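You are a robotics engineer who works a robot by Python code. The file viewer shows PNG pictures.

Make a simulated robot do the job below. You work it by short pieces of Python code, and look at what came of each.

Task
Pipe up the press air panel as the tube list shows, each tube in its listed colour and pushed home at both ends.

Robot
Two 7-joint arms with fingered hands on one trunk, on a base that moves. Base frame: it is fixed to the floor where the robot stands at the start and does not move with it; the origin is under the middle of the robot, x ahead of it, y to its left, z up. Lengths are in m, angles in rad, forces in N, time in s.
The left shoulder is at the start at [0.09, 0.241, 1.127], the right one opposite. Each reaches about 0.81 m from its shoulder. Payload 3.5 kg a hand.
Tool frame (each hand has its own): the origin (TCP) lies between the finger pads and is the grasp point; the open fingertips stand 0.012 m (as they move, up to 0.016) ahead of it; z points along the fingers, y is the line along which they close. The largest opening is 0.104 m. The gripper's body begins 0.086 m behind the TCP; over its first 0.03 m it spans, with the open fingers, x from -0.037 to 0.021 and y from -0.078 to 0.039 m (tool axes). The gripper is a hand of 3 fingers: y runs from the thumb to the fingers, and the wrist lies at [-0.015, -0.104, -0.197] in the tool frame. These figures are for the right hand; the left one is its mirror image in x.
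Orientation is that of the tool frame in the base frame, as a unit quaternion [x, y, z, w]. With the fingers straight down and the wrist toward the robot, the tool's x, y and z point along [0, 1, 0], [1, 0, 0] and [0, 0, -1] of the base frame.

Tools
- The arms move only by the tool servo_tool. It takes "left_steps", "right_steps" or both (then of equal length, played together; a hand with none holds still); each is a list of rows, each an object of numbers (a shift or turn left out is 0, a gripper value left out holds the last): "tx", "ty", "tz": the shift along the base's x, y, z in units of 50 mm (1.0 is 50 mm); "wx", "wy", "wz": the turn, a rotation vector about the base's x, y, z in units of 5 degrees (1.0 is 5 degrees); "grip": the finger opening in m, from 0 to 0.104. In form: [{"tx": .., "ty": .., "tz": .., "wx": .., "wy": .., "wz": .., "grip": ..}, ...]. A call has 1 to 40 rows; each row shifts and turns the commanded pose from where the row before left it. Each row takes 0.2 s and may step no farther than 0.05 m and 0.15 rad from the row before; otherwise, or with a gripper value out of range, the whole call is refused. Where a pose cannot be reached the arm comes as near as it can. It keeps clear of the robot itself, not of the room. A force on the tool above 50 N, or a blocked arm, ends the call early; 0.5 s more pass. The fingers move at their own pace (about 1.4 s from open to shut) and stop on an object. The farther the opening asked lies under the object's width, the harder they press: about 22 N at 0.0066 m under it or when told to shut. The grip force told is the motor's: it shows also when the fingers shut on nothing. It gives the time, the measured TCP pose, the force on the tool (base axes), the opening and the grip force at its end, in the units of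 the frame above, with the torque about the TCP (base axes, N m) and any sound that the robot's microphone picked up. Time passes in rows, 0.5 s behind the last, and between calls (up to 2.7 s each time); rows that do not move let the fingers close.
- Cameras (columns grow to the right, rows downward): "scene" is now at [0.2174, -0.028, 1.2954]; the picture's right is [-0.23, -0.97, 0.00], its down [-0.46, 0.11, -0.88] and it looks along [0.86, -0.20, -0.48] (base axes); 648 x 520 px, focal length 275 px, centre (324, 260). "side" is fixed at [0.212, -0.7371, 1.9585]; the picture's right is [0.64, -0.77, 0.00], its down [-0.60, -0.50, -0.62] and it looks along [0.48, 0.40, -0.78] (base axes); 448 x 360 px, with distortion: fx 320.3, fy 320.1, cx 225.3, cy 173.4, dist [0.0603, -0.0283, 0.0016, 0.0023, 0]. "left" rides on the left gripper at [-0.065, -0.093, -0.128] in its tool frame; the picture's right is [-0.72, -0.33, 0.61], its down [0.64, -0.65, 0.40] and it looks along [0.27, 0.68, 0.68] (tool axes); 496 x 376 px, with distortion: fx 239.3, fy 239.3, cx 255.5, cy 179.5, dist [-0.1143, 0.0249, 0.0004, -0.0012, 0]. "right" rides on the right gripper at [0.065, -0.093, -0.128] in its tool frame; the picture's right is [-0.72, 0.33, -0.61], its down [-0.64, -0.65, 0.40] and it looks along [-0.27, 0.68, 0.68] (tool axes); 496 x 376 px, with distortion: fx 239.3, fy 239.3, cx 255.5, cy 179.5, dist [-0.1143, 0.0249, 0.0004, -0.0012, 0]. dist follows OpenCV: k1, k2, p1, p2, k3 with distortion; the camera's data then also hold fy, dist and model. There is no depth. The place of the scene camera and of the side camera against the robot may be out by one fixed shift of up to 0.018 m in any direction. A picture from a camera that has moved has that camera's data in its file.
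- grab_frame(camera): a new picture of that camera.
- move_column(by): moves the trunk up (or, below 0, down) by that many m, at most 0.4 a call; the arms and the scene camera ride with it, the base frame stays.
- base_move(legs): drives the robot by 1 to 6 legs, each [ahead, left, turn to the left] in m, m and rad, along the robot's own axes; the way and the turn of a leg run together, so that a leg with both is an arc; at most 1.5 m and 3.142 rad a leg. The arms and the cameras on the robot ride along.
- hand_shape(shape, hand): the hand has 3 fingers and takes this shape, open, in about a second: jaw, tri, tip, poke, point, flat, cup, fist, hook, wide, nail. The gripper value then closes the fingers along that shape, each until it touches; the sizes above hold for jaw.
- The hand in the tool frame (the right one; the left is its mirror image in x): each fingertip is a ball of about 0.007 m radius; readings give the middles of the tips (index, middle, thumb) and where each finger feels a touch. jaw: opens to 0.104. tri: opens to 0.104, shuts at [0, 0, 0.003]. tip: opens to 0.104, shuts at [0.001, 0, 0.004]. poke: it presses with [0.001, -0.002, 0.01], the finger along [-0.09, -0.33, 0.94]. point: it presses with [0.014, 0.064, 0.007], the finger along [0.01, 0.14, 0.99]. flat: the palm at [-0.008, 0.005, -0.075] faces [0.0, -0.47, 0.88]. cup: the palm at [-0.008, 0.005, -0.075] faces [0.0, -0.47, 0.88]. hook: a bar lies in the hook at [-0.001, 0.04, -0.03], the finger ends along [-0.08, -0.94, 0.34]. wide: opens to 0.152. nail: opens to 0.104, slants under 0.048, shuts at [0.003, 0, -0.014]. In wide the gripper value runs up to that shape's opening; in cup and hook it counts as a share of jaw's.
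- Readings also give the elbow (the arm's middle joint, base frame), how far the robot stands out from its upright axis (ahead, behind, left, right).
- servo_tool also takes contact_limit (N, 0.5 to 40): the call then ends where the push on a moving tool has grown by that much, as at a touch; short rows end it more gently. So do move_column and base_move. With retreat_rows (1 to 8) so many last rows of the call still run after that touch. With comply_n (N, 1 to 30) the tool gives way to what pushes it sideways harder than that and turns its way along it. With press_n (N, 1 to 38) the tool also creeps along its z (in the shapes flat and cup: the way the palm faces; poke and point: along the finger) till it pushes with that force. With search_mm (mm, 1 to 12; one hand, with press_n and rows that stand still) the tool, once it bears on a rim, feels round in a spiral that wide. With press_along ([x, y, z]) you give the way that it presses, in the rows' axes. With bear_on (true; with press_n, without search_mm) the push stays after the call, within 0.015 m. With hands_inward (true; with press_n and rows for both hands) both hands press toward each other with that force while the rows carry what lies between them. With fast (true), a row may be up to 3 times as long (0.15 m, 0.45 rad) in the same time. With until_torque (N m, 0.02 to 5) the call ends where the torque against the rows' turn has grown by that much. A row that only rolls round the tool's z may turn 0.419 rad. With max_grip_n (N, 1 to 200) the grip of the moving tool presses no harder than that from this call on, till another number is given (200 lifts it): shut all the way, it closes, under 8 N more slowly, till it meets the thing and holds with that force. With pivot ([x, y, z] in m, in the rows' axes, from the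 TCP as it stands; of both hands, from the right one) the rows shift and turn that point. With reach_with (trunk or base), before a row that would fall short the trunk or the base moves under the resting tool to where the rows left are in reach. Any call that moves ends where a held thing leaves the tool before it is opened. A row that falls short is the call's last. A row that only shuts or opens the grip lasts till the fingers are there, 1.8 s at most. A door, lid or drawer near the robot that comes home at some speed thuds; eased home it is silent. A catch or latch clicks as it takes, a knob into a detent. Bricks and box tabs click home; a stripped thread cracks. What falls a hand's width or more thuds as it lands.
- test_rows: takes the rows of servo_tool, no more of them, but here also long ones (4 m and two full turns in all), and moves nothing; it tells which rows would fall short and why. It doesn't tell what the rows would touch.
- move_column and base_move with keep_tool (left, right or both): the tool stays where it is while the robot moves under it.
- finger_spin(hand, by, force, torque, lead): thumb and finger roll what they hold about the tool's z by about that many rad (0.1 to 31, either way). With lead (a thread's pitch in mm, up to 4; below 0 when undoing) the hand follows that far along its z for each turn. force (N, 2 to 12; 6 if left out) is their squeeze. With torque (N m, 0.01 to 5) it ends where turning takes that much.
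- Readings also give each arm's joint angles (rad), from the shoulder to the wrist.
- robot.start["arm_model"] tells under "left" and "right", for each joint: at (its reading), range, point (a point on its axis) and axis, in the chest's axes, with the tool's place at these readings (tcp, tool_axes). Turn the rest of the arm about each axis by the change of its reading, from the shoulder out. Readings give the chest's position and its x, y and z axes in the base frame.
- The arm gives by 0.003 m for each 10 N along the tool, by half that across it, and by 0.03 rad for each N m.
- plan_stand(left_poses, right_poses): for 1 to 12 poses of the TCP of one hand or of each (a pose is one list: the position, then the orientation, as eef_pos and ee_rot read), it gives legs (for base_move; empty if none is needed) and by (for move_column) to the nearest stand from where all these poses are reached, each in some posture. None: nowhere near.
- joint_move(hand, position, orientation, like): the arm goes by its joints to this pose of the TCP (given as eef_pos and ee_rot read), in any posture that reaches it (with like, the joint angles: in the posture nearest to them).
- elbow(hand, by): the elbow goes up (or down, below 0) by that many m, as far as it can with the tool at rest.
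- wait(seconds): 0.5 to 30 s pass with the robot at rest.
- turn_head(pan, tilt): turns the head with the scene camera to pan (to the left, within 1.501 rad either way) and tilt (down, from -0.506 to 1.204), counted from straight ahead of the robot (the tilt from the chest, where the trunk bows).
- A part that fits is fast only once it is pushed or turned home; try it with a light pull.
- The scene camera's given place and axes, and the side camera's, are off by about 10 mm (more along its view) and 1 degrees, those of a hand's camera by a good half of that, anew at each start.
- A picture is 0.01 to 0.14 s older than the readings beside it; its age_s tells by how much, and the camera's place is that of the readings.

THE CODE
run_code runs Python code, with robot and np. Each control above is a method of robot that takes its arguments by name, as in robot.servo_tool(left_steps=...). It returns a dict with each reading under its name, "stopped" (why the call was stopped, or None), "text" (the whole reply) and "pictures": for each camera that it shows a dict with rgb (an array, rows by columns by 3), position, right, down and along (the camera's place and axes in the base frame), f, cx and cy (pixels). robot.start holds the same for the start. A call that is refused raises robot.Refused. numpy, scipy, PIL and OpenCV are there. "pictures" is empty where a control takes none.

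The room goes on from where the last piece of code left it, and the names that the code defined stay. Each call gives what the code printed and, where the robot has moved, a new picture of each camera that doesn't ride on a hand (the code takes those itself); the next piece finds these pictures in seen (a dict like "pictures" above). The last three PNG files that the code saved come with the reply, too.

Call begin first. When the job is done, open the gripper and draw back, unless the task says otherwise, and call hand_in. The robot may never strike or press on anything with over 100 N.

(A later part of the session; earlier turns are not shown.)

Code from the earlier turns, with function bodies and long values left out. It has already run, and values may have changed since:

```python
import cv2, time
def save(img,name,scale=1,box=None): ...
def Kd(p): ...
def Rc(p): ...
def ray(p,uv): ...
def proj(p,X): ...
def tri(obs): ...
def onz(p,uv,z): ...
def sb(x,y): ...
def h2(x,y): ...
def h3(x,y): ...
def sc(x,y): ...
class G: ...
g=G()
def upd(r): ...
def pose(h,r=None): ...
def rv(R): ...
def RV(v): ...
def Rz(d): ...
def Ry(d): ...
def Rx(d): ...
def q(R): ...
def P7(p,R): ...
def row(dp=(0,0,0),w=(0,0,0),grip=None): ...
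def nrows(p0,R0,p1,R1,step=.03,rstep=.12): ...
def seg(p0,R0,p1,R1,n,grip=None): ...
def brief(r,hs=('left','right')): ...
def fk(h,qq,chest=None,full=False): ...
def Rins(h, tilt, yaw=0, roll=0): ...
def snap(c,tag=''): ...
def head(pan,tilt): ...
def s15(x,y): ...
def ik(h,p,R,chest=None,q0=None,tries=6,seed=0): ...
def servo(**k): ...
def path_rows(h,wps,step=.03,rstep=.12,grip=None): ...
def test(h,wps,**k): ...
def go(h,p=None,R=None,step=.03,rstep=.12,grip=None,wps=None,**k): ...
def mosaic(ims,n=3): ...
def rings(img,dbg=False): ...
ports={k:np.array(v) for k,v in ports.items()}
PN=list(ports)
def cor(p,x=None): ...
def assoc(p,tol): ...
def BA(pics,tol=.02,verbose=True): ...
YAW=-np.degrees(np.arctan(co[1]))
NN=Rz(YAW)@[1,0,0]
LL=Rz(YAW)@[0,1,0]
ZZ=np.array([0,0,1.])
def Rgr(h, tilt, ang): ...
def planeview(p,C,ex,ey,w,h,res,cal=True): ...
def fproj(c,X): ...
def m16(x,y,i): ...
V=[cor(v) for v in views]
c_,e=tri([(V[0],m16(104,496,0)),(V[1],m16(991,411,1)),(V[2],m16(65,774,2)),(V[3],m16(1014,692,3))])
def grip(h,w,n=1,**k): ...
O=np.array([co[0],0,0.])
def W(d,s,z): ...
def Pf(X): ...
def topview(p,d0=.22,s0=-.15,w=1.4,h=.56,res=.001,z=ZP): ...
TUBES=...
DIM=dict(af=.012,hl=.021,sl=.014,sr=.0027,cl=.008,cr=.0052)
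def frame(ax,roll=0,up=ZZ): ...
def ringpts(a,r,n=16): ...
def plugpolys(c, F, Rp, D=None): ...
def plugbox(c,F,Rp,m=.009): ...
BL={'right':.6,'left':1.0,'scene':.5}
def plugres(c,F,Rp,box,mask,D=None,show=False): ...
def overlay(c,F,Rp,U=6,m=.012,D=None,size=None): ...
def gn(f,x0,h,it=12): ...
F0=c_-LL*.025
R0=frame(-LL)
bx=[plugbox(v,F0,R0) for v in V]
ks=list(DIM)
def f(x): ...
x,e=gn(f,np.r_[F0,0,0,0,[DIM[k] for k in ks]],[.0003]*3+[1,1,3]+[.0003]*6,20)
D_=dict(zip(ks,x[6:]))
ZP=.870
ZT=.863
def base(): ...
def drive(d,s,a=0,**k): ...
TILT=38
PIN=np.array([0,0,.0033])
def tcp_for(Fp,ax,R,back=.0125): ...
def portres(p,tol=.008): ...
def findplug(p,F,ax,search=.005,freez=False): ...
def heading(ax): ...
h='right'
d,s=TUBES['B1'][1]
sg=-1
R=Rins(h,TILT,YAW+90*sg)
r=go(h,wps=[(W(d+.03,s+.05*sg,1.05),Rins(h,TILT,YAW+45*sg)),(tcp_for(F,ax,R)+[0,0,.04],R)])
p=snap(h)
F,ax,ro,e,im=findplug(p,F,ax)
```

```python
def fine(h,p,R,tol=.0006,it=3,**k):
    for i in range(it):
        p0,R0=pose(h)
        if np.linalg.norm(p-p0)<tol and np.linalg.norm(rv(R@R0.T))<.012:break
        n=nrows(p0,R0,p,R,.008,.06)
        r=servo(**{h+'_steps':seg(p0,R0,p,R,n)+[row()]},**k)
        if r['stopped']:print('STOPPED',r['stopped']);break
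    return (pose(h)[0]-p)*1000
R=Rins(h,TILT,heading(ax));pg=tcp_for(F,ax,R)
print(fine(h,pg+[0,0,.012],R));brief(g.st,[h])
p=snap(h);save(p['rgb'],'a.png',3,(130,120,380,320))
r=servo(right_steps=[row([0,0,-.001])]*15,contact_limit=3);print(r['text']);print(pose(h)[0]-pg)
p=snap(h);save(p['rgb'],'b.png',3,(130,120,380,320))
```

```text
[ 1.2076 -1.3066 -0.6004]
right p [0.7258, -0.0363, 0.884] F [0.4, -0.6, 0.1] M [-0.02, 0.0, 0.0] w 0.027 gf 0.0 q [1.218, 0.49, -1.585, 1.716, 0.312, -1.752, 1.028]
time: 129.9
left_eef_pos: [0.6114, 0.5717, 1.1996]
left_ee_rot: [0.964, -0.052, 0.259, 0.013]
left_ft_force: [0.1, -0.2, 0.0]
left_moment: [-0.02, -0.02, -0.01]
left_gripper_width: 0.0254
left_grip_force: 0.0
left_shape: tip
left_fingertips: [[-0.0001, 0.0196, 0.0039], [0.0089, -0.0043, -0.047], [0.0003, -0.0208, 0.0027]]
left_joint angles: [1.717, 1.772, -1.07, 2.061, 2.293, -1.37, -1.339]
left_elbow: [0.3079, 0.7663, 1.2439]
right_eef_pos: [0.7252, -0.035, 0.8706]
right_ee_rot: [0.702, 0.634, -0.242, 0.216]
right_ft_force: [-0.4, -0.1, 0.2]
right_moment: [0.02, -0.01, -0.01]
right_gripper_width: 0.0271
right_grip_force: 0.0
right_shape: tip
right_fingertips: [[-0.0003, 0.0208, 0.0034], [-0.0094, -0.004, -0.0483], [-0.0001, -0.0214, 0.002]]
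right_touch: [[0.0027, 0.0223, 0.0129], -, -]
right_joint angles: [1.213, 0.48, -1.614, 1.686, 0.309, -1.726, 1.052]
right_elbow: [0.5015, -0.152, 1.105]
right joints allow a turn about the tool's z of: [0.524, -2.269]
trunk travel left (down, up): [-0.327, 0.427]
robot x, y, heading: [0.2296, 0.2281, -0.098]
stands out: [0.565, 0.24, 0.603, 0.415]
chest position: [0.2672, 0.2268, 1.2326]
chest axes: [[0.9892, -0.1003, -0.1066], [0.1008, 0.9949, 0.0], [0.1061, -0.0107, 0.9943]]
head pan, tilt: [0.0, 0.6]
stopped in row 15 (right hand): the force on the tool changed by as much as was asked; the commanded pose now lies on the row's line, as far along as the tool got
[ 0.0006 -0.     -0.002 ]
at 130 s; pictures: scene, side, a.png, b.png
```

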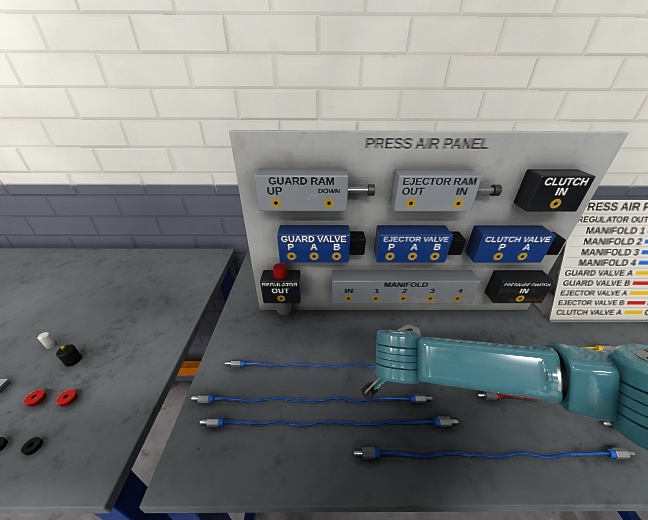

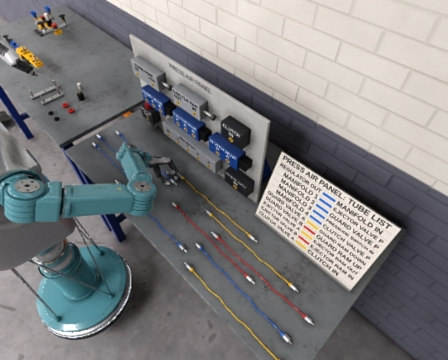

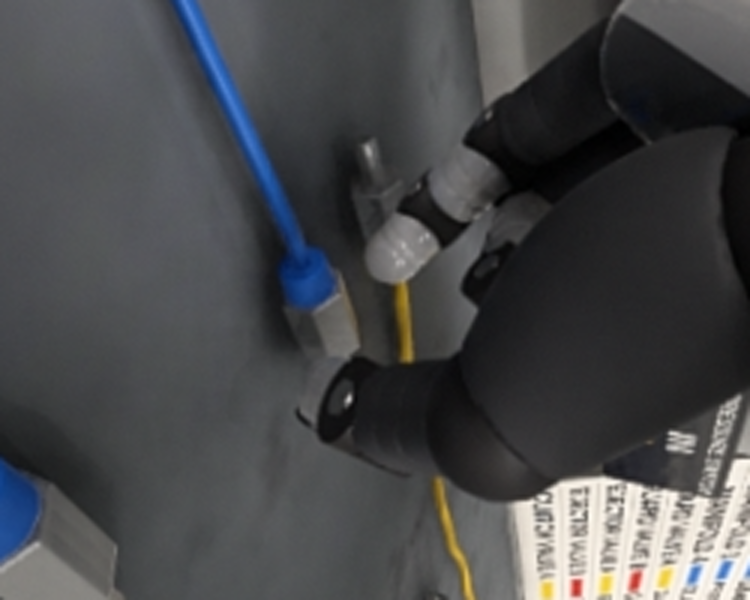

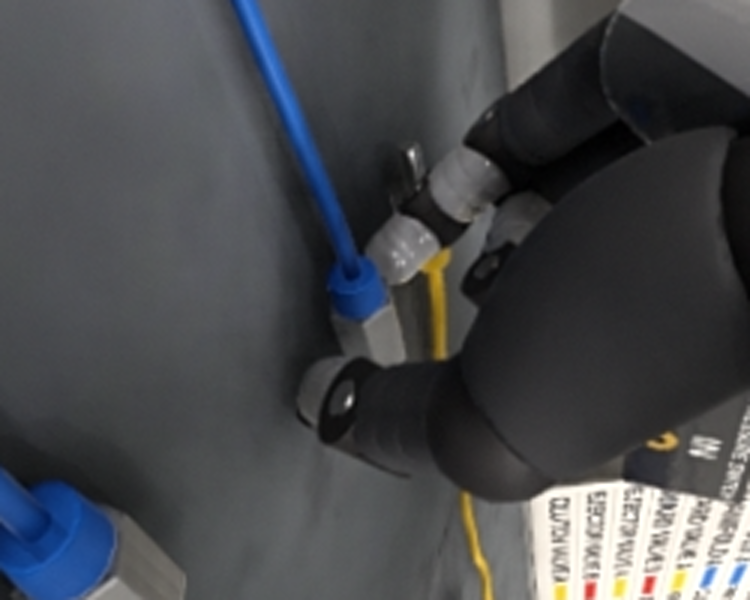

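```python
def rel(h,dp=(0,0,0),w=(0,0,0),n=None,step=.02,**k):
    dp=np.array(dp,float);w=np.array(w,float);n=n or max(1,int(np.ceil(max(np.linalg.norm(dp)/step,np.linalg.norm(w)/.1))))
    r=servo(**{h+'_steps':[row(dp/n,w/n)]*n},**k)
    if r['stopped']:print('STOPPED',r['stopped'])
    return r
def hs(h):
    r=g.st;print(h,'dsz',Pf(r[h+'_eef_pos']),'F',r[h+'_ft_force'],r.get(h+'_mean force',''),'w',r[h+'_gripper_width'],'gf',r[h+'_grip_force'],'touch',r.get(h+'_touch'),[ (k,v) for k,v in r.items() if 'sound' in k or 'hear' in k])
rel(h,[0,0,.0015]);r=grip(h,0.0);hs(h);print(r[h+'_fingertips'])
p=snap(h);a=p['rgb'][120:320,130:380];g.pgr={h:pose(h)}
rel(h,[0,0,.03],step=.008);hs(h);p=snap(h);b=p['rgb'][120:320,130:380];save(np.hstack([a,b]),'a.png',3)
```

```text
right dsz [ 0.1263 -0.0501  0.8724] F [1.1, -0.3, 1.0] [0.0, -0.09, 0.47] w 0.0103 gf 21.9 touch [[0.0011, 0.0062, 0.004], None, [0.0009, -0.0091, 0.0035]] []
[[0.0006, 0.01, 0.0036], [-0.0094, -0.0038, -0.0551], [-0.0002, -0.0139, 0.0021]]
right dsz [ 0.1262 -0.0499  0.902 ] F [0.5, -0.3, -0.5]  w 0.0102 gf 22.2 touch [[0.0014, 0.0067, 0.0043], None, [0.0011, -0.0089, 0.0031]] []
at 133 s; pictures: scene, side, a.png
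```

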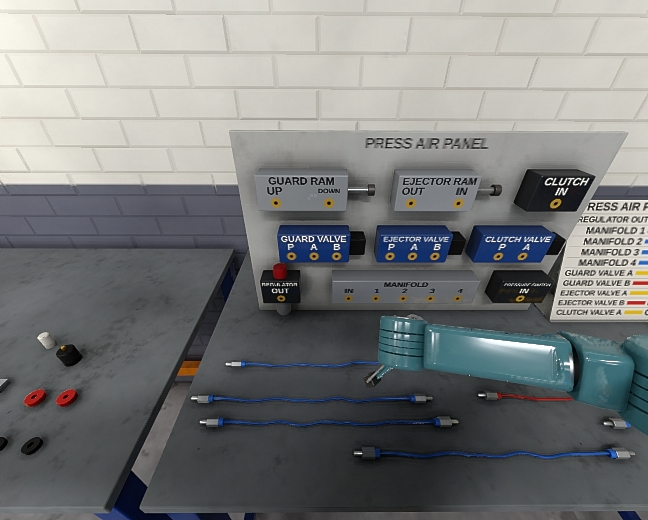

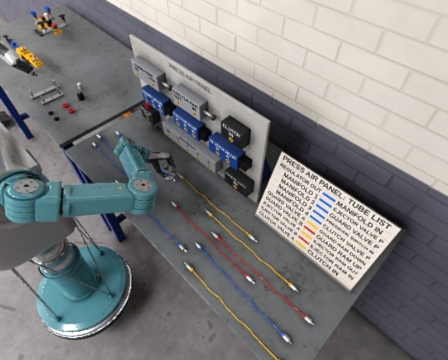

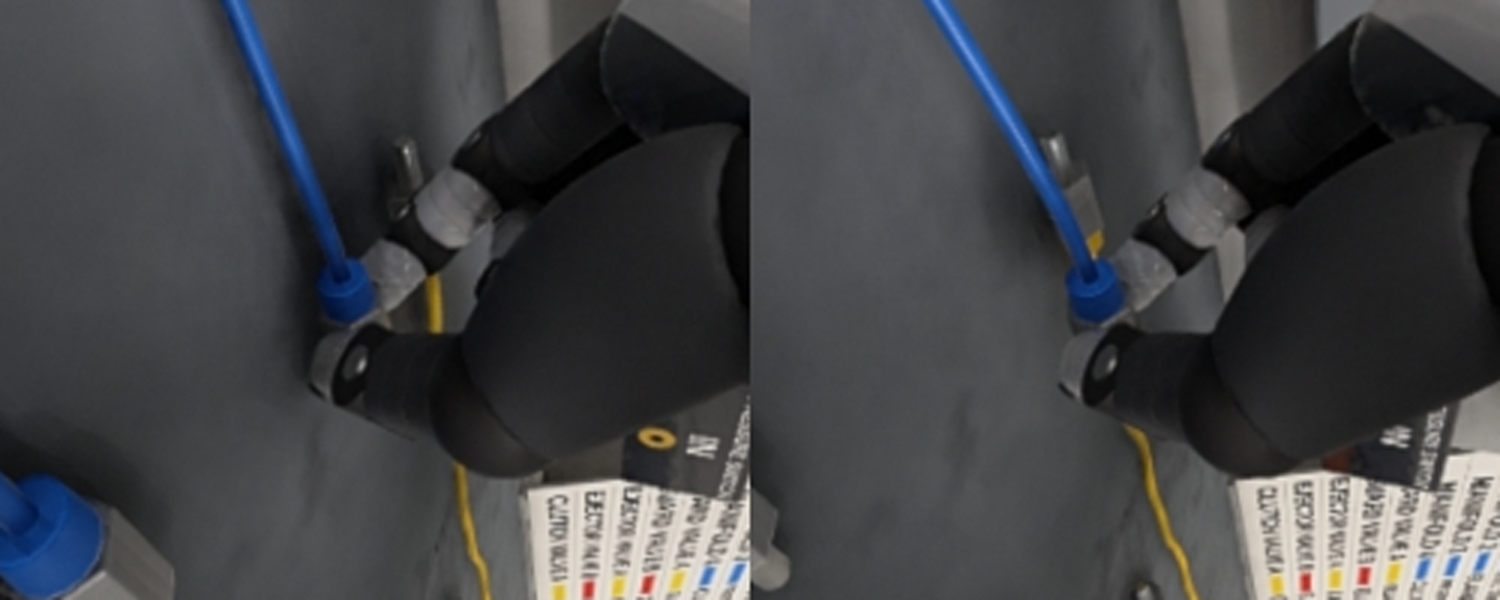

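```python
r=go('right',W(.10,.015,.94),Rins('right',TILT,YAW-25),step=.01,rstep=.08);hs('right');print(r['right_elbow'])
ps=snap('scene');save(topview(ps,.15,.2,.6,.3,.0005),'c.png')
h='left';d,s=TUBES['B1'][0];sg=1;ax=LL*sg;F=W(d,s,ZP)+ax*.0103;R=Rins(h,TILT,YAW+90*sg)
r=go(h,wps=[(W(d+.03,s+.05*sg,1.05),Rins(h,TILT,YAW+45*sg)),(tcp_for(F,ax,R)+[0,0,.04],R)],grip=.028);hs(h);print(r[h+'_elbow'])
p=snap(h);print(portres(p));F,ax,ro,e,im=findplug(p,F,ax);print(Pf(F),heading(ax)-YAW,ro,e);save(p['rgb'],'a.png',2);save(im,'b.png')
```

```text
right dsz [0.1011 0.0166 0.9402] F [0.8, 1.1, 0.3]  w 0.0098 gf 22.1 touch [[0.0007, 0.0057, 0.0044], None, [0.0023, -0.0089, 0.0024]] []
[0.4667, -0.2361, 1.1784]
left dsz [0.126  0.3556 0.913 ] F [-0.3, 0.1, 0.8]  w 0.0285 gf 0.1 touch None []
[0.5735, 0.535, 1.0943]
(1, array([ 1.3, -0.2]), array([0., 0.]))
[0.1228 0.3806 0.87  ] 86.83898895949206 2.5673608101037746 17.299322007718427
at 140 s; pictures: scene, side, c.png, a.png, b.png
```

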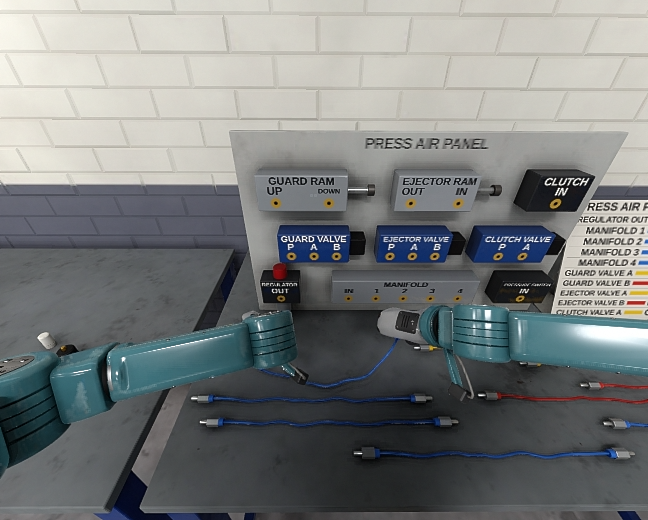

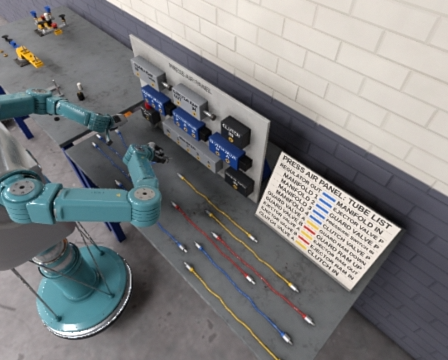

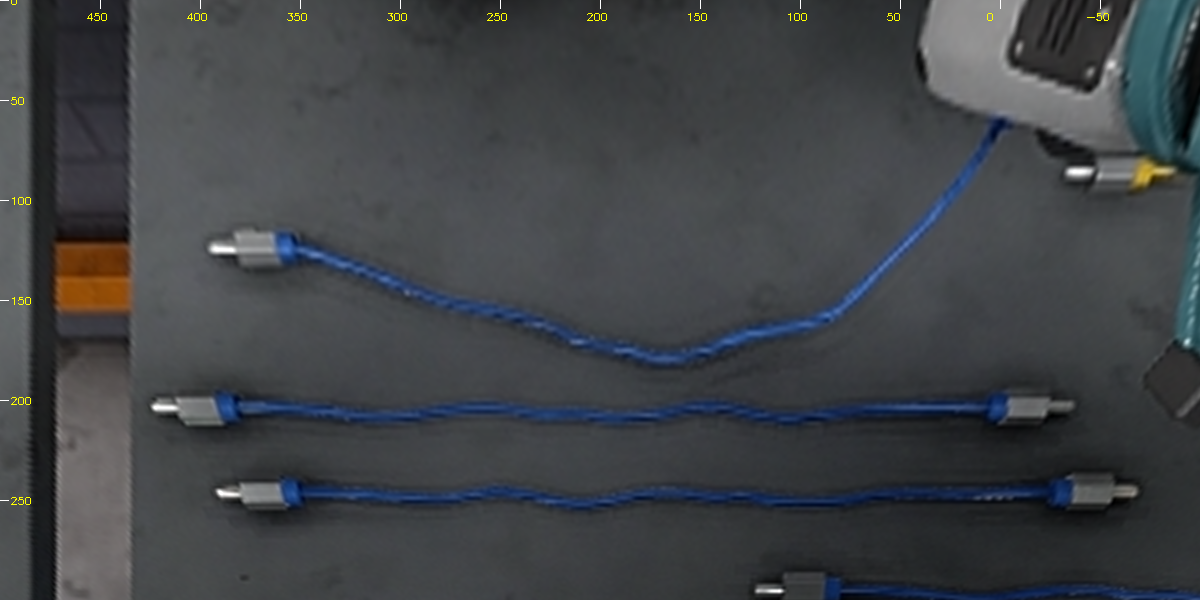

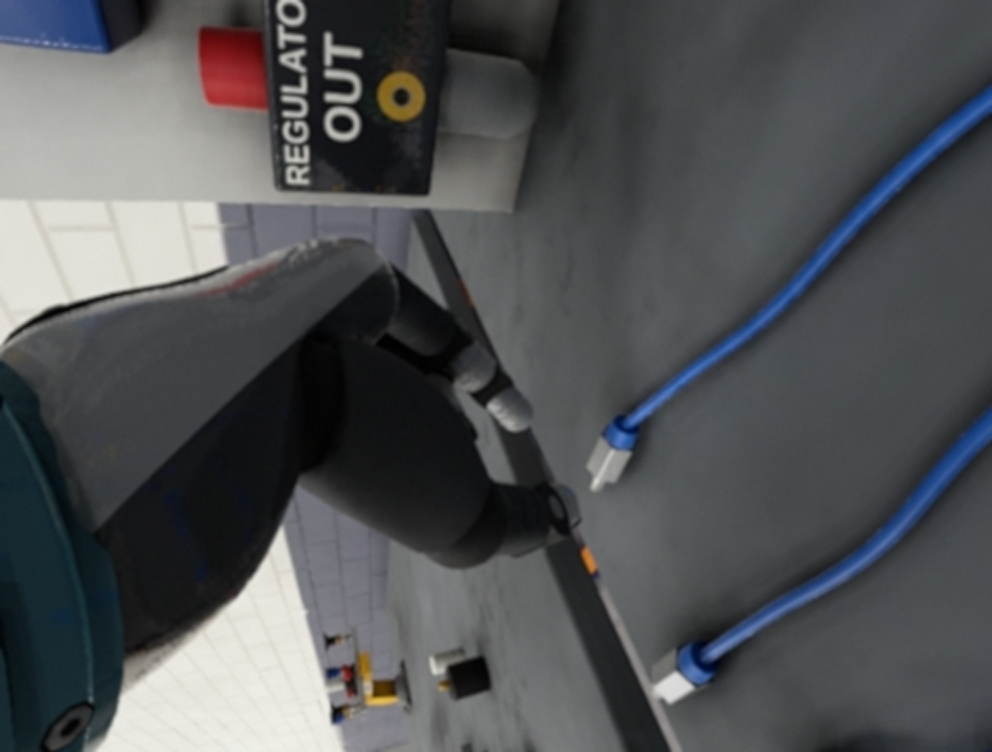

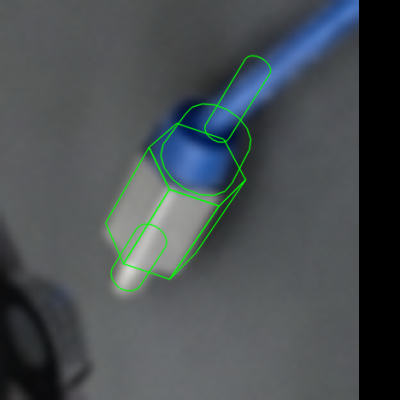

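```python
def plugbox(c,F,Rp,m=.009,mb=None):
    mb=m*.6 if mb is None else mb
    u=fproj(c,np.r_[ringpts(.014+m*.6,.007+m),ringpts(-.029-mb,.007+m)]@Rp.T+F)
    H=cv2.convexHull(u.astype(np.float32)).reshape(-1,2)
    x0,y0=np.floor(u.min(0)).astype(int);x1,y1=np.ceil(u.max(0)).astype(int)
    h,w=c['rgb'].shape[:2];x0=max(x0,0);y0=max(y0,0);x1=min(x1,w);y1=min(y1,h)
    mask=np.zeros((y1-y0,x1-x0),np.uint8);cv2.fillConvexPoly(mask,np.round(H-[x0,y0]).astype(np.int32),1)
    return (x0,y0,x1,y1),mask>0
def findplug(ps_,F,ax,search=.005,yaws=(0,),roll=30):
    cs=[cor(p) for p in ps_];Rp=frame(ax,roll);bs=[plugbox(c,F,Rp,.005+search) for c in cs]
    gr=np.arange(-search,search+1e-6,.0025)
    best=min(((sum(np.sum(plugres(c,F+NN*i+LL*j,frame(Rz(y)@ax,roll),*b)**2) for c,b in zip(cs,bs)),i,j,y) for i in gr for j in gr for y in yaws))
    F=F+NN*best[1]+LL*best[2];ax=Rz(best[3])@ax;Rp=frame(ax,roll);bs=[plugbox(c,F,Rp,.005,.001) for c in cs];n=len(cs)
    def f(x):
        o=[plugres(c,np.r_[x[2+2*i:4+2*i],F[2]],frame(Rz(x[0])@ax,x[1]),*b) for i,(c,b) in enumerate(zip(cs,bs))]
        return np.r_[np.concatenate(o),(x[1]-roll)*3]
    x,e=gn(f,np.r_[0,roll,np.tile(F[:2],n)],[1,3]+[.0003]*(2*n))
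    Fs=[np.r_[x[2+2*i:4+2*i],F[2]] for i in range(n)];ax=Rz(x[0])@ax
    print('plug',[Pf(F_)[:2] for F_ in Fs],'yaw',round(heading(ax)-YAW,1),'roll',round(x[1]),'e',round(e,1))
    return Fs[0],ax,np.hstack([overlay(c,F_,frame(ax,x[1]),size=300) for c,F_ in zip(cs,Fs)])
F,ax,im=findplug([p,ps],F,LL);save(im,'a.png',1.5)
```

```text
plug [array([0.1226, 0.3807]), array([0.1218, 0.3822])] yaw 87.9 roll 55 e 18.0
at 140 s; pictures: a.png
```

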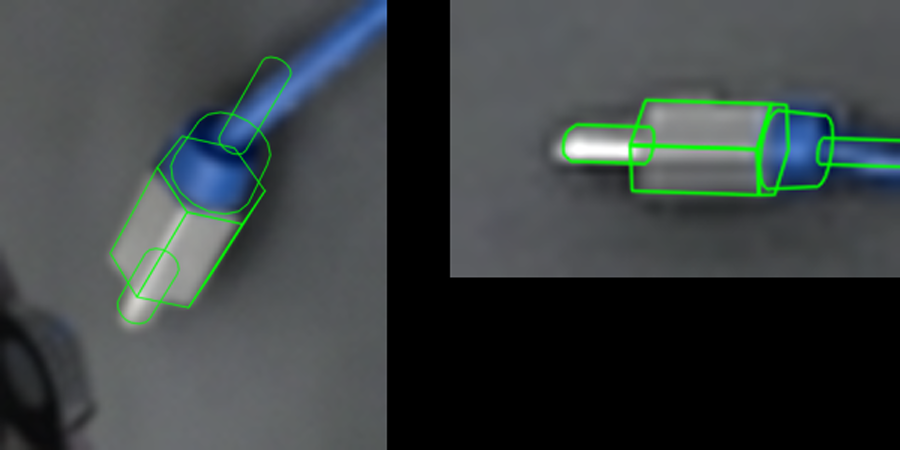

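```python
def crop(p,X,half=70,U=3):
    u=np.round(fproj(cor(p),X)[0]).astype(int);im=np.pad(p['rgb'],((200,200),(200,200),(0,0)));u=np.clip(u,-100,[p['rgb'].shape[1]+100,p['rgb'].shape[0]+100])+200
    return cv2.resize(im[u[1]-half:u[1]+half,u[0]-half:u[0]+half],None,fx=U,fy=U,interpolation=cv2.INTER_CUBIC)
def pick(h,F,ax,tilt=None,back=.0125):
    R=Rins(h,tilt or TILT,heading(ax));pg=tcp_for(F,ax,R,back)
    p0,R0=pose(h);go(h,np.r_[pg[:2],max(pg[2]+.025,p0[2]-.015)],R,step=.008,rstep=.05)
    p0,R0=pose(h);r=servo(**{h+'_steps':seg(p0,R0,pg+[0,0,.012],R,4)+[row()]})
    p0,R0=pose(h);e=pg+[0,0,.012]-p0
    r=servo(**{h+'_steps':[row(e*[.6,.6,1])]+[row([0,0,-.003])]*4+[row()]},contact_limit=4)
    print('at grasp',((pose(h)[0]-pg)*1000).round(1),r['stopped'],r.get(h+'_touch'))
    ims=[crop(snap(h),pose(h)[0])]
    if r['stopped']:
        if pose(h)[0][2]-pg[2]>.003: return False,np.hstack(ims)
        rel(h,[0,0,.001])
    grip(h,0.);hs(h);ims.append(crop(snap(h),pose(h)[0]))
    rel(h,[0,0,.03],step=.008);hs(h);ims.append(crop(snap(h),pose(h)[0]))
    return g.st[h+'_gripper_width']>.007,np.hstack(ims)
ok,im=pick('left',F,ax);print(ok);save(im,'a.png')
```

```text
at grasp [ 0.3  0.1 -0.8] None None
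left dsz [0.1227 0.3664 0.8723] F [-0.1, -0.6, 0.9] [-0.1, 0.06, 0.37] w 0.0109 gf 22.0 touch [[-0.0013, 0.007, 0.0041], None, [-0.0011, -0.0079, 0.0045]] []
left dsz [0.1233 0.3669 0.9012] F [0.2, 0.3, -0.3]  w 0.0101 gf 21.9 touch [[-0.0009, 0.007, 0.0039], None, [-0.0005, -0.0076, 0.0029]] []
True
at 147 s; pictures: scene, side, a.png
```

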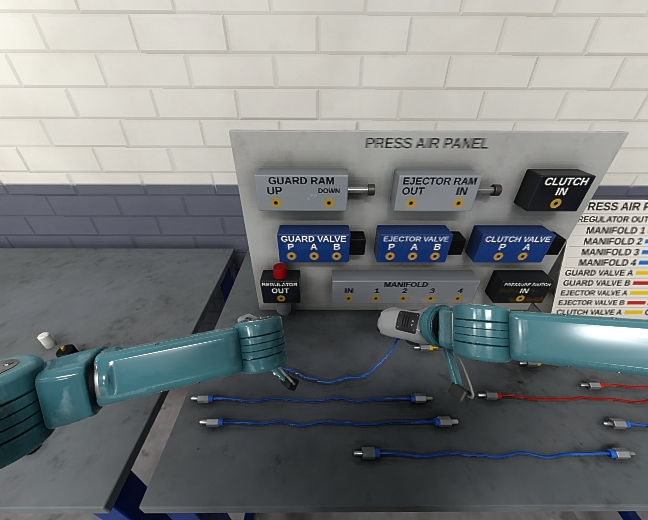

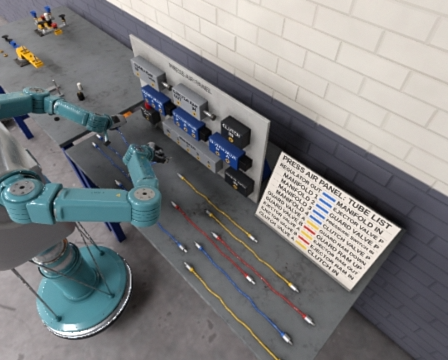

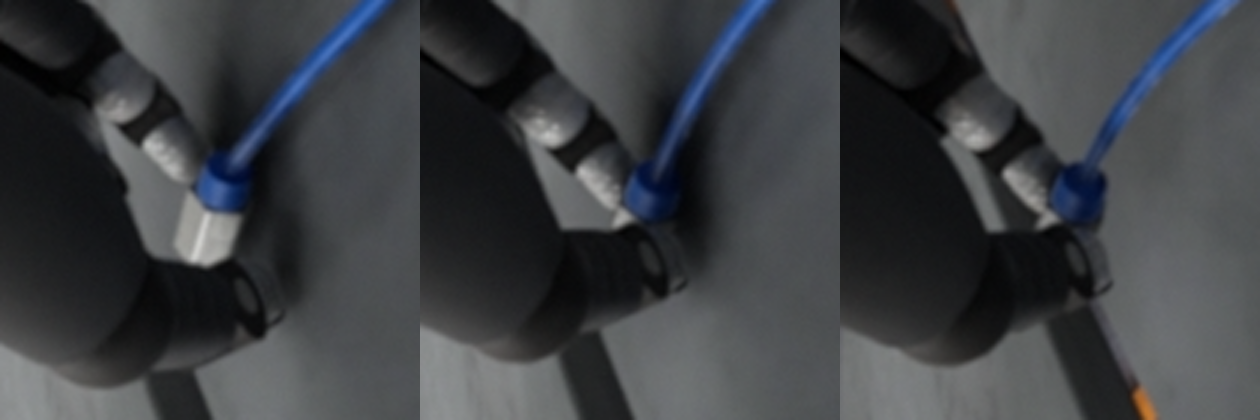

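```python
def go2(L=None,R=None,step=.02,rstep=.1,**k):
    T={'left':L,'right':R};T={h:t for h,t in T.items() if t is not None}
    n=max(nrows(*pose(h),np.array(t[0]),t[1],step,rstep) for h,t in T.items())
    rows={h+'_steps':seg(*pose(h),np.array(t[0]),t[1],n) for h,t in T.items()}
    for i in range(0,n,40):
        r=servo(**{a:b[i:i+40] for a,b in rows.items()},**k)
        if r['stopped']:print('STOPPED',r['stopped']);break
    for h,t in T.items():
        e=np.linalg.norm(pose(h)[0]-t[0]);er=np.linalg.norm(rv(pose(h)[1]@t[1].T))
        if e>.0035 or er>.03:print(h,'off by',round(e,4),round(er,3))
    return r
def nominal(h,tilt=None,back=.0125):
    R=Rins(h,tilt or TILT,0);a=R.T@[1,0,0];return PIN+np.array([0,-.001,0])+a*back,a,R.T@ZZ
INH={h:nominal(h) for h in('left','right')}
def plugpose(h,st=None):
    p,R=pose(h,st);F,a,u=INH[h];return p+R@F,frame(R@a,30,R@u)
go2(L=(W(.11,.30,.96),Rins('left',TILT,YAW+45)),R=(W(.10,.04,.97),Rins('right',TILT,YAW-10)))
go2(L=(W(.12,.245,.97),Rins('left',TILT,YAW)),R=(W(.08,.105,1.02),Rins('right',TILT,YAW)));hs('left');hs('right')
pl=snap('left');pr=snap('right');save(np.hstack([pl['rgb'],pr['rgb']]),'a.png',1.6)
save(np.hstack([overlay(cor(pl),*plugpose('right'),size=400),overlay(cor(pr),*plugpose('left'),size=400),overlay(cor(pl),*plugpose('left'),size=400),overlay(cor(pr),*plugpose('right'),size=400)]),'b.png')
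```

```text
left dsz [0.1199 0.244  0.9685] F [-0.2, 0.2, -0.8]  w 0.011 gf 10.4 touch [[-0.0019, 0.0078, 0.004], None, [-0.0023, -0.0078, 0.0045]] []
right dsz [0.0809 0.1048 1.019 ] F [-0.4, -0.1, -0.1]  w 0.0094 gf 22.4 touch [[0.0007, 0.0067, 0.0036], None, [0.0015, -0.0093, 0.0031]] []
at 151 s; pictures: scene, side, a.png, b.png
```

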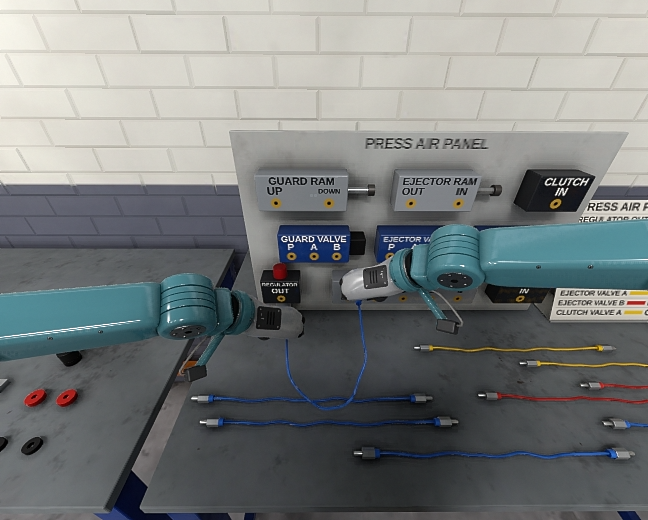

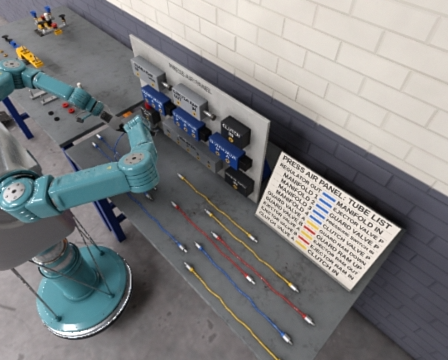

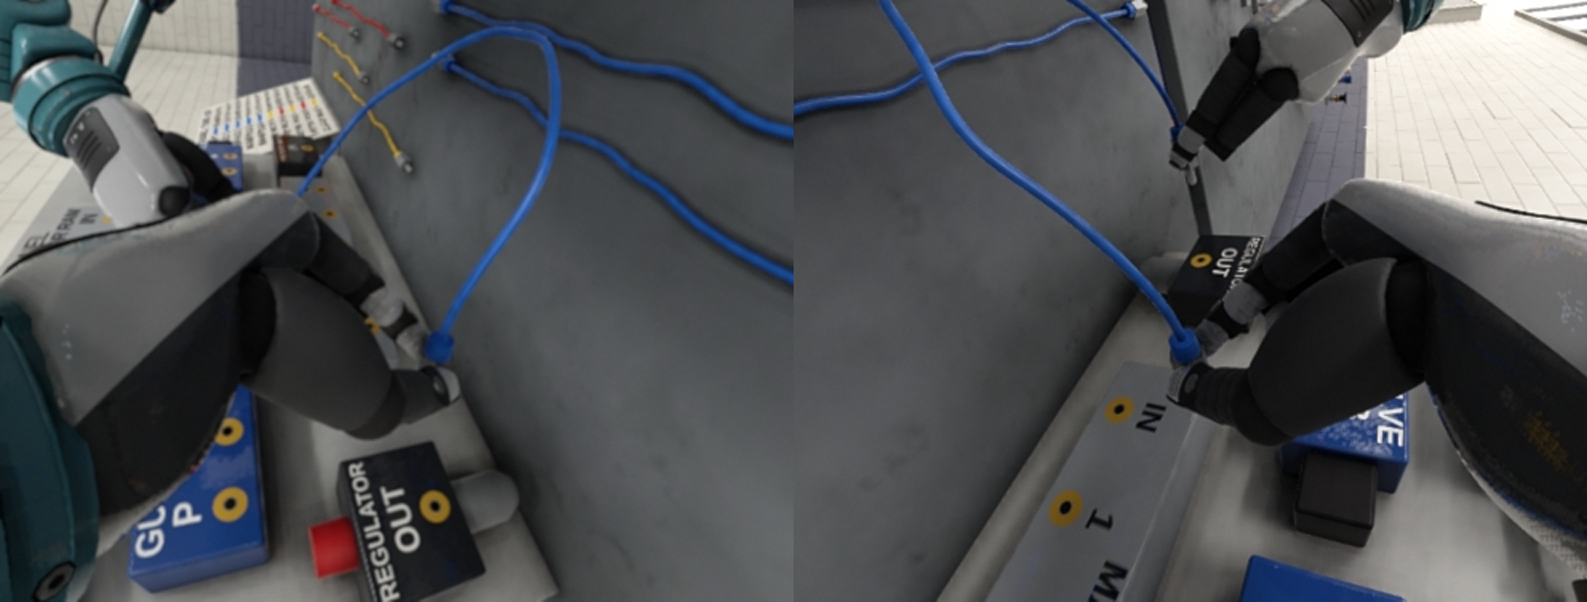

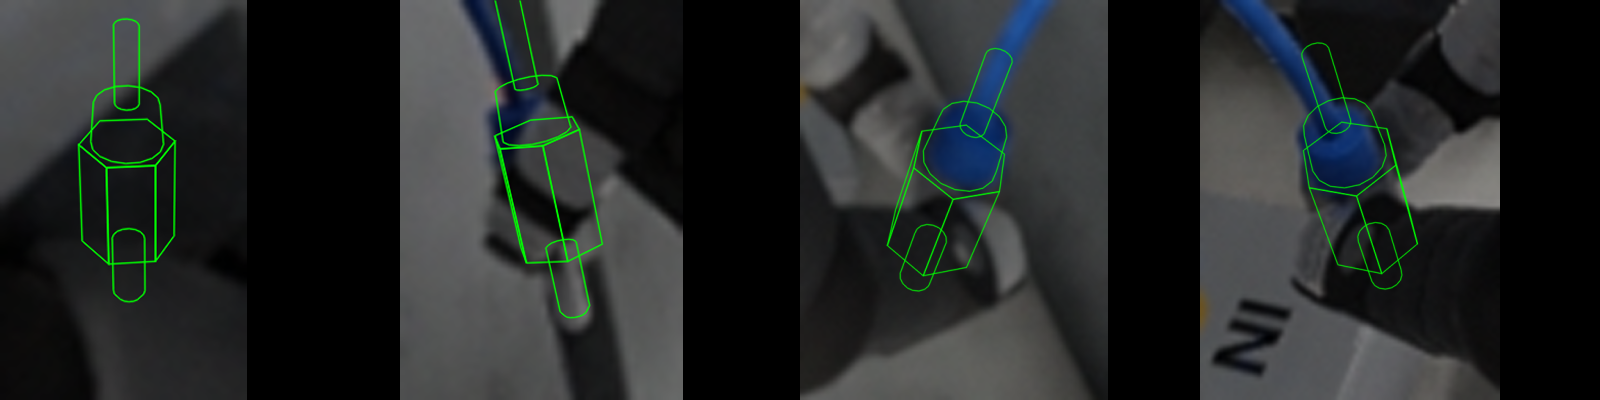

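```python
HM=np.array([[0,.012,.004,.008],[.001,.022,-.012,.010],[.003,.030,-.03,.011],[.003,.032,-.05,.012],[.003,.03,-.07,.015],[-.015,.03,-.07,.014],[-.014,.025,-.045,.012],[-.012,.015,-.025,.012],
[0,-.013,.003,.008],[.002,-.022,-.012,.011],[.003,-.032,-.03,.014],[.003,-.038,-.06,.024],[-.008,.01,-.09,.03],[-.01,-.035,-.11,.035],[-.015,-.071,-.153,.045],[-.015,-.104,-.197,.055],[.068,-.1,-.135,.028],[.04,-.09,-.15,.02]])
def hm(h,p,R):
    P=HM[:,:3]*([1,1,1] if h=='right' else [-1,1,1]);return P@R.T+p
def hclear(L,R):
    A=hm('left',*L);B=hm('right',*R);return (np.linalg.norm(A[:,None]-B[None],axis=2)-HM[:,3][:,None]-HM[:,3][None]).min()
def interp(a,b,t): return a[0]+(np.array(b[0])-a[0])*t,RV(rv(b[1]@a[1].T)*t)@a[1]
def envclear(h,p,R):
    A=hm(h,p,R);return ((O-A)@NN-HM[:,3]).min(),(A[:,2]-HM[:,3]).min()-ZT
def pathclear(seq):
    L0,R0=pose('left'),pose('right');out=[]
    for L,R in seq:
        L=L or L0;R=R or R0;ts=np.linspace(0,1,15)
        c=min(hclear(interp(L0,L,t),interp(R0,R,t)) for t in ts)
        e=np.min([envclear(h,*interp(a,b,t)) for h,a,b in(('left',L0,L),('right',R0,R)) for t in ts],0)
        out.append((round(c,3),round(e[0],3),round(e[1],3),round(np.linalg.norm(L[0]-R[0]),3)));L0,R0=L,R
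    return np.array(out)
def test2(seq):
    L0,R0=pose('left'),pose('right');ls=[];rs=[]
    for L,R in seq:
        L=L or L0;R=R or R0;n=max(nrows(*L0,*L,.06,.2),nrows(*R0,*R,.06,.2));ls+=seg(*L0,*L,n);rs+=seg(*R0,*R,n);L0,R0=L,R
    return robot.test_rows(left_steps=ls[:40],right_steps=rs[:40])['text'].split('fingertips')[0]+' (%d rows)'%len(ls)
SG={'left':1,'right':-1};OT={'left':'right','right':'left'}
def Rr_(h,roll=0,yaw=0,tilt=None): # roll>0: fingertips swing inward, yaw>0: plug swings inward
    return Rins(h,tilt or TILT,YAW-SG[h]*yaw,-SG[h]*roll)
def measposes(h,d,s,z):
    v=OT[h];sg=SG[h]
    view=(W(d,s-sg*.045,z),Rr_(v,45));out=[]
    for ro in(0,60):
        T={v:view,h:(W(d+.09,s+sg*.04,z-.01),Rr_(h,ro))};out.append((T['left'],T['right']))
    return out
print(Rr_('right',60)[:,2])
neutral=lambda d,s,z:((W(d+.04,s+.09,z),Rr_('left',30)),(W(d+.04,s-.09,z),Rr_('right',30)))
seq=[neutral(.09,.17,1.05)]+measposes('left',.09,.17,1.05)+[neutral(.09,.17,1.05)]+measposes('right',.09,.17,1.05)[::-1]
print(pathclear(seq));print(test2(seq))
ps=snap('scene');im=cv2.resize(ps['rgb'],None,fx=2,fy=2);c=cor(ps)
for h in SG:
    for X,r_ in zip(hm(h,*pose(h)),HM[:,3]):
        u=fproj(c,X)[0]*2;cv2.circle(im,(int(u[0]),int(u[1])),int(2*r_*c['f']/((X-c['position'])@c['along'])),(0,255,0),1)
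save(im[400:850,250:1050],'a.png',1.5)
```

```text
[ 0.6827  0.6153 -0.394 ]
[[0.063 0.07  0.094 0.18 ]
 [0.074 0.08  0.134 0.124]
 [0.074 0.08  0.095 0.124]
 [0.085 0.08  0.095 0.18 ]
 [0.085 0.08  0.095 0.124]
 [0.074 0.08  0.095 0.124]]
every row is in reach
left  (24 rows)
at 151 s; pictures: scene, side, a.png
```

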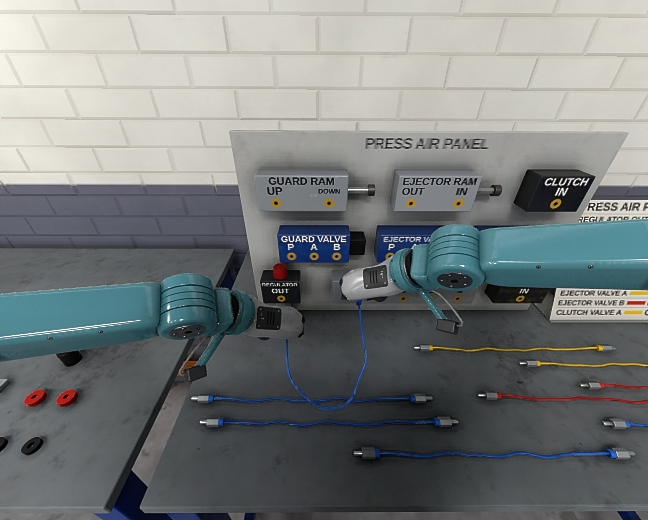

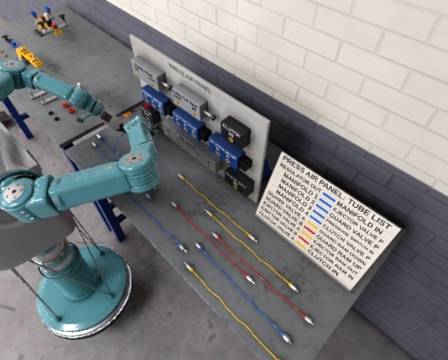

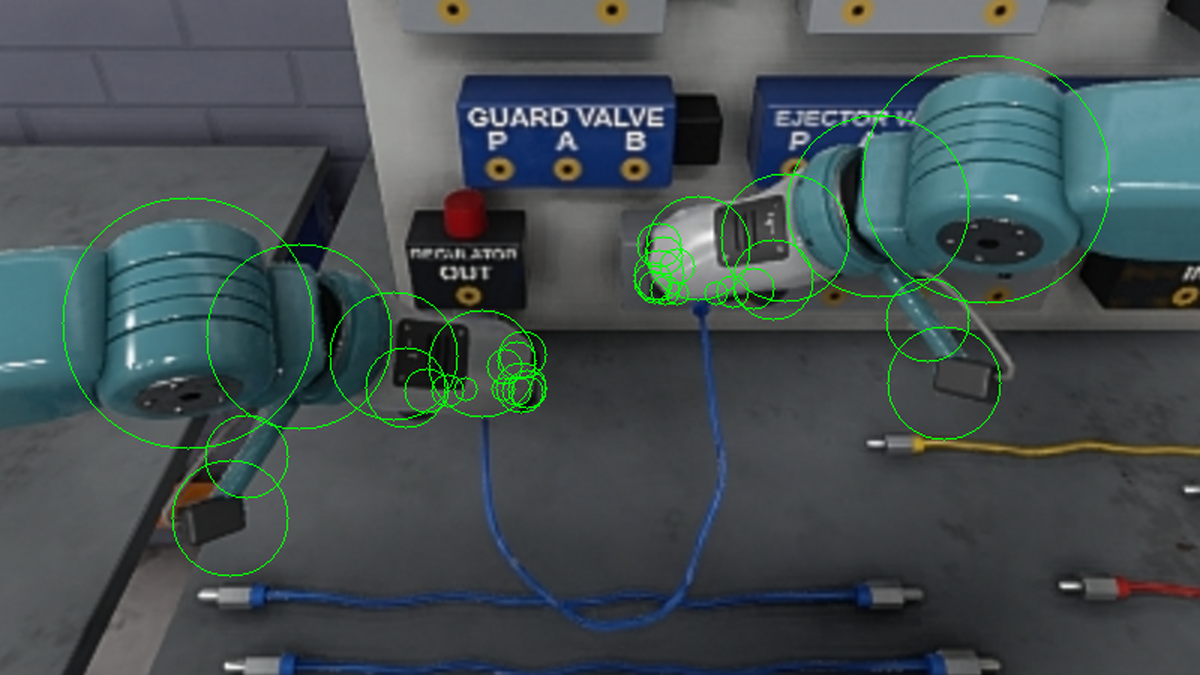

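```python
MP={'left':[],'right':[]}
for i,(L_,R_) in enumerate(seq):
    go2(L_,R_)
    if i in(1,2):MP['left'].append(snap('right'))
    if i in(4,5):MP['right'].append(snap('left'))
hs('left');hs('right')
save(mosaic([p['rgb'] for h in MP for p in MP[h]],2),'a.png',1.4)
save(np.hstack([overlay(cor(p),*plugpose(h,p['st']),size=400) for h in MP for p in MP[h]]),'b.png')
```

```text
left dsz [0.0905 0.2149 1.0497] F [-0.3, 0.3, -0.6]  w 0.0104 gf 9.8 touch [[-0.0022, 0.0079, 0.0053], None, [-0.0014, -0.0076, 0.0037]] []
right dsz [0.1787 0.1291 1.0392] F [-0.2, 0.8, 0.9]  w 0.0111 gf 9.5 touch [[0.0017, 0.0061, 0.0053], None, [0.0016, -0.0083, 0.0043]] []
at 163 s; pictures: scene, side, a.png, b.png
```

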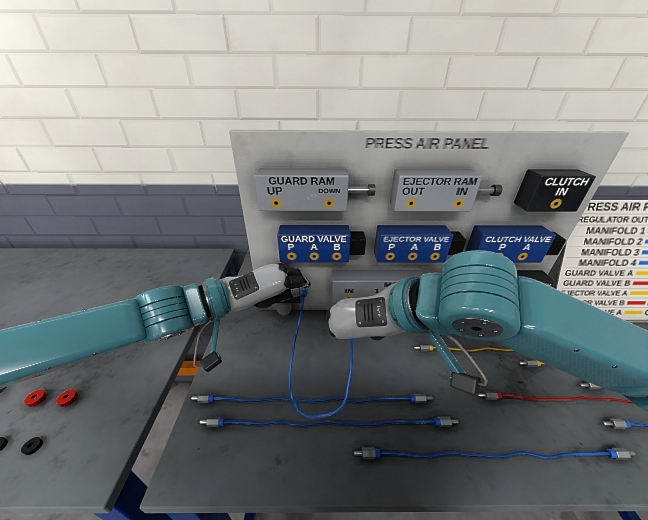

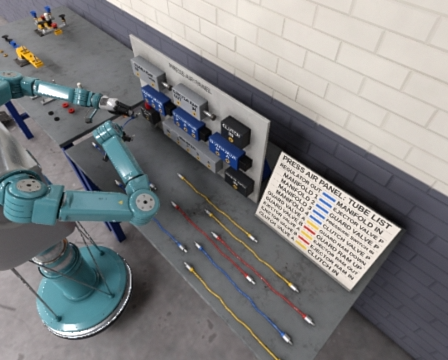

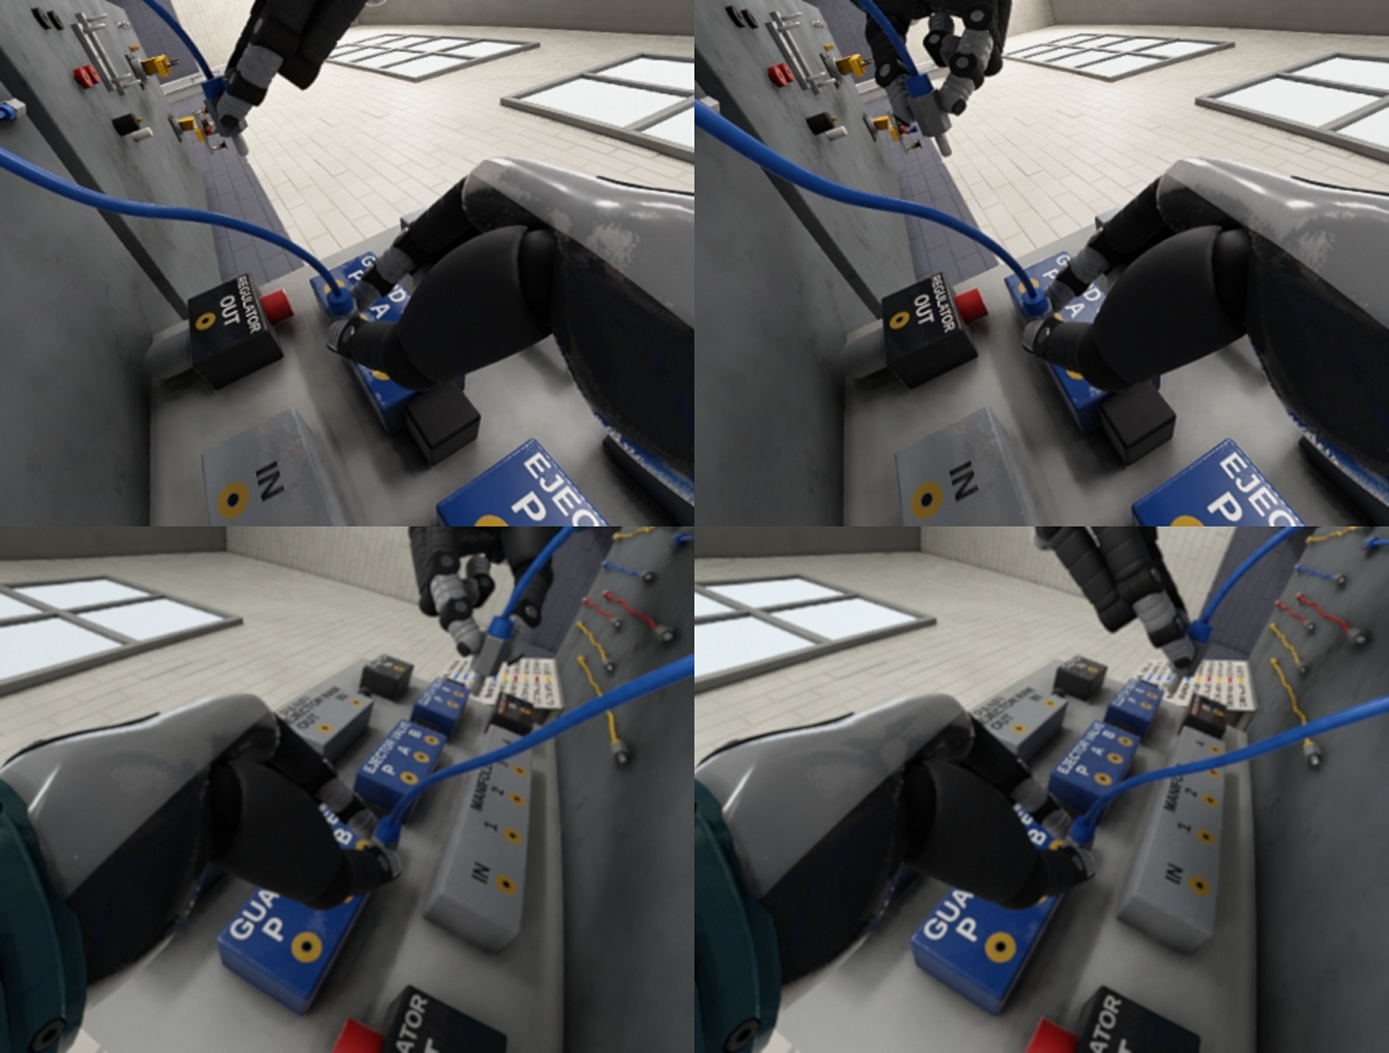

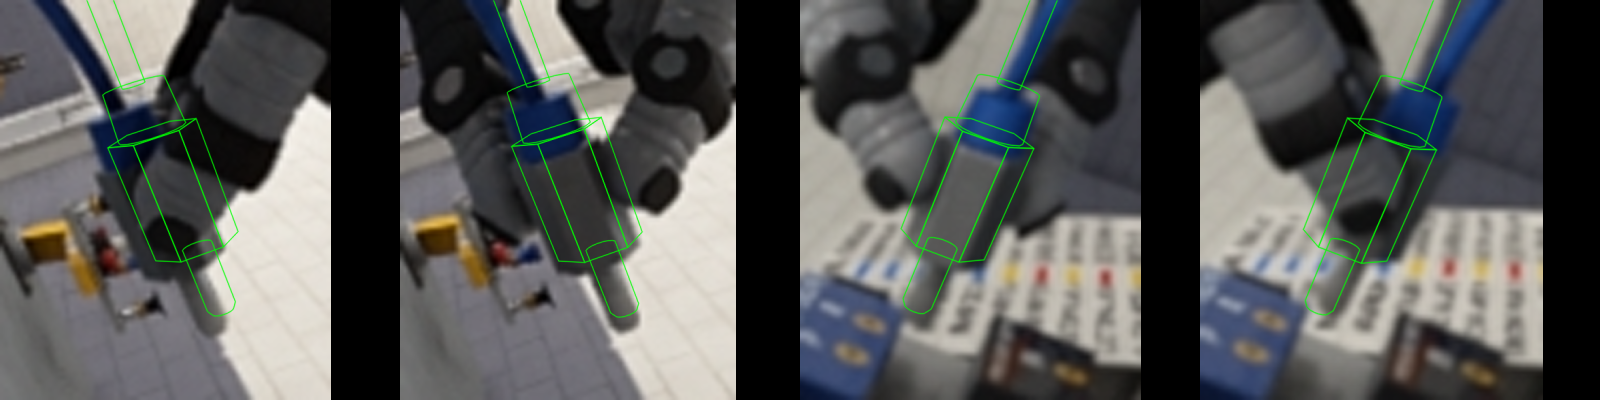

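```python
snap('left');snap('right')
r=upd(robot.wait(seconds=5));hs('left');hs('right')
snap('left');snap('right')
rowsI=[]
for h in('right','left'):
    ps_=[p for p in g.pics if p['cam']==h and p['st'][h+'_shape']=='tip' and .005<p['st'][h+'_gripper_width']<.014 and p['st']['time']>130]
    ims=[]
    for p in ps_:
        x0=205 if h=='right' else 240
        im=cv2.resize(p['rgb'][185:265,x0:x0+70],None,fx=3,fy=3,interpolation=cv2.INTER_CUBIC).copy()
        I=p['rgb'][205:240,x0:x0+70].astype(float);b=(I[...,2]-I[...,0]>35)
        cv2.putText(im,'%.0f %.0f'%(p['st']['time'],p['st'][h+'_grip_force']),(5,20),0,.6,(255,255,0),1);cv2.line(im,(0,120),(210,120),(0,255,0),1);cv2.line(im,(105,0),(105,240),(0,255,0),1);ims.append(im)
    rowsI.append(mosaic(ims,8))
save(np.vstack(rowsI),'a.png')
```

```text
left dsz [0.0906 0.2146 1.0498] F [0.1, -0.3, 0.1] [-0.03, 0.06, -0.16] w 0.0104 gf 9.4 touch [[-0.0021, 0.0067, 0.0056], None, [-0.0021, -0.0082, 0.0038]] []
right dsz [0.1787 0.129  1.0393] F [0.6, -0.4, 0.3] [0.05, -0.09, -0.27] w 0.0121 gf 10.0 touch [[0.0018, 0.0059, 0.0052], None, [0.0005, -0.0074, 0.0036]] []
at 168 s; pictures: scene, side, a.png
```

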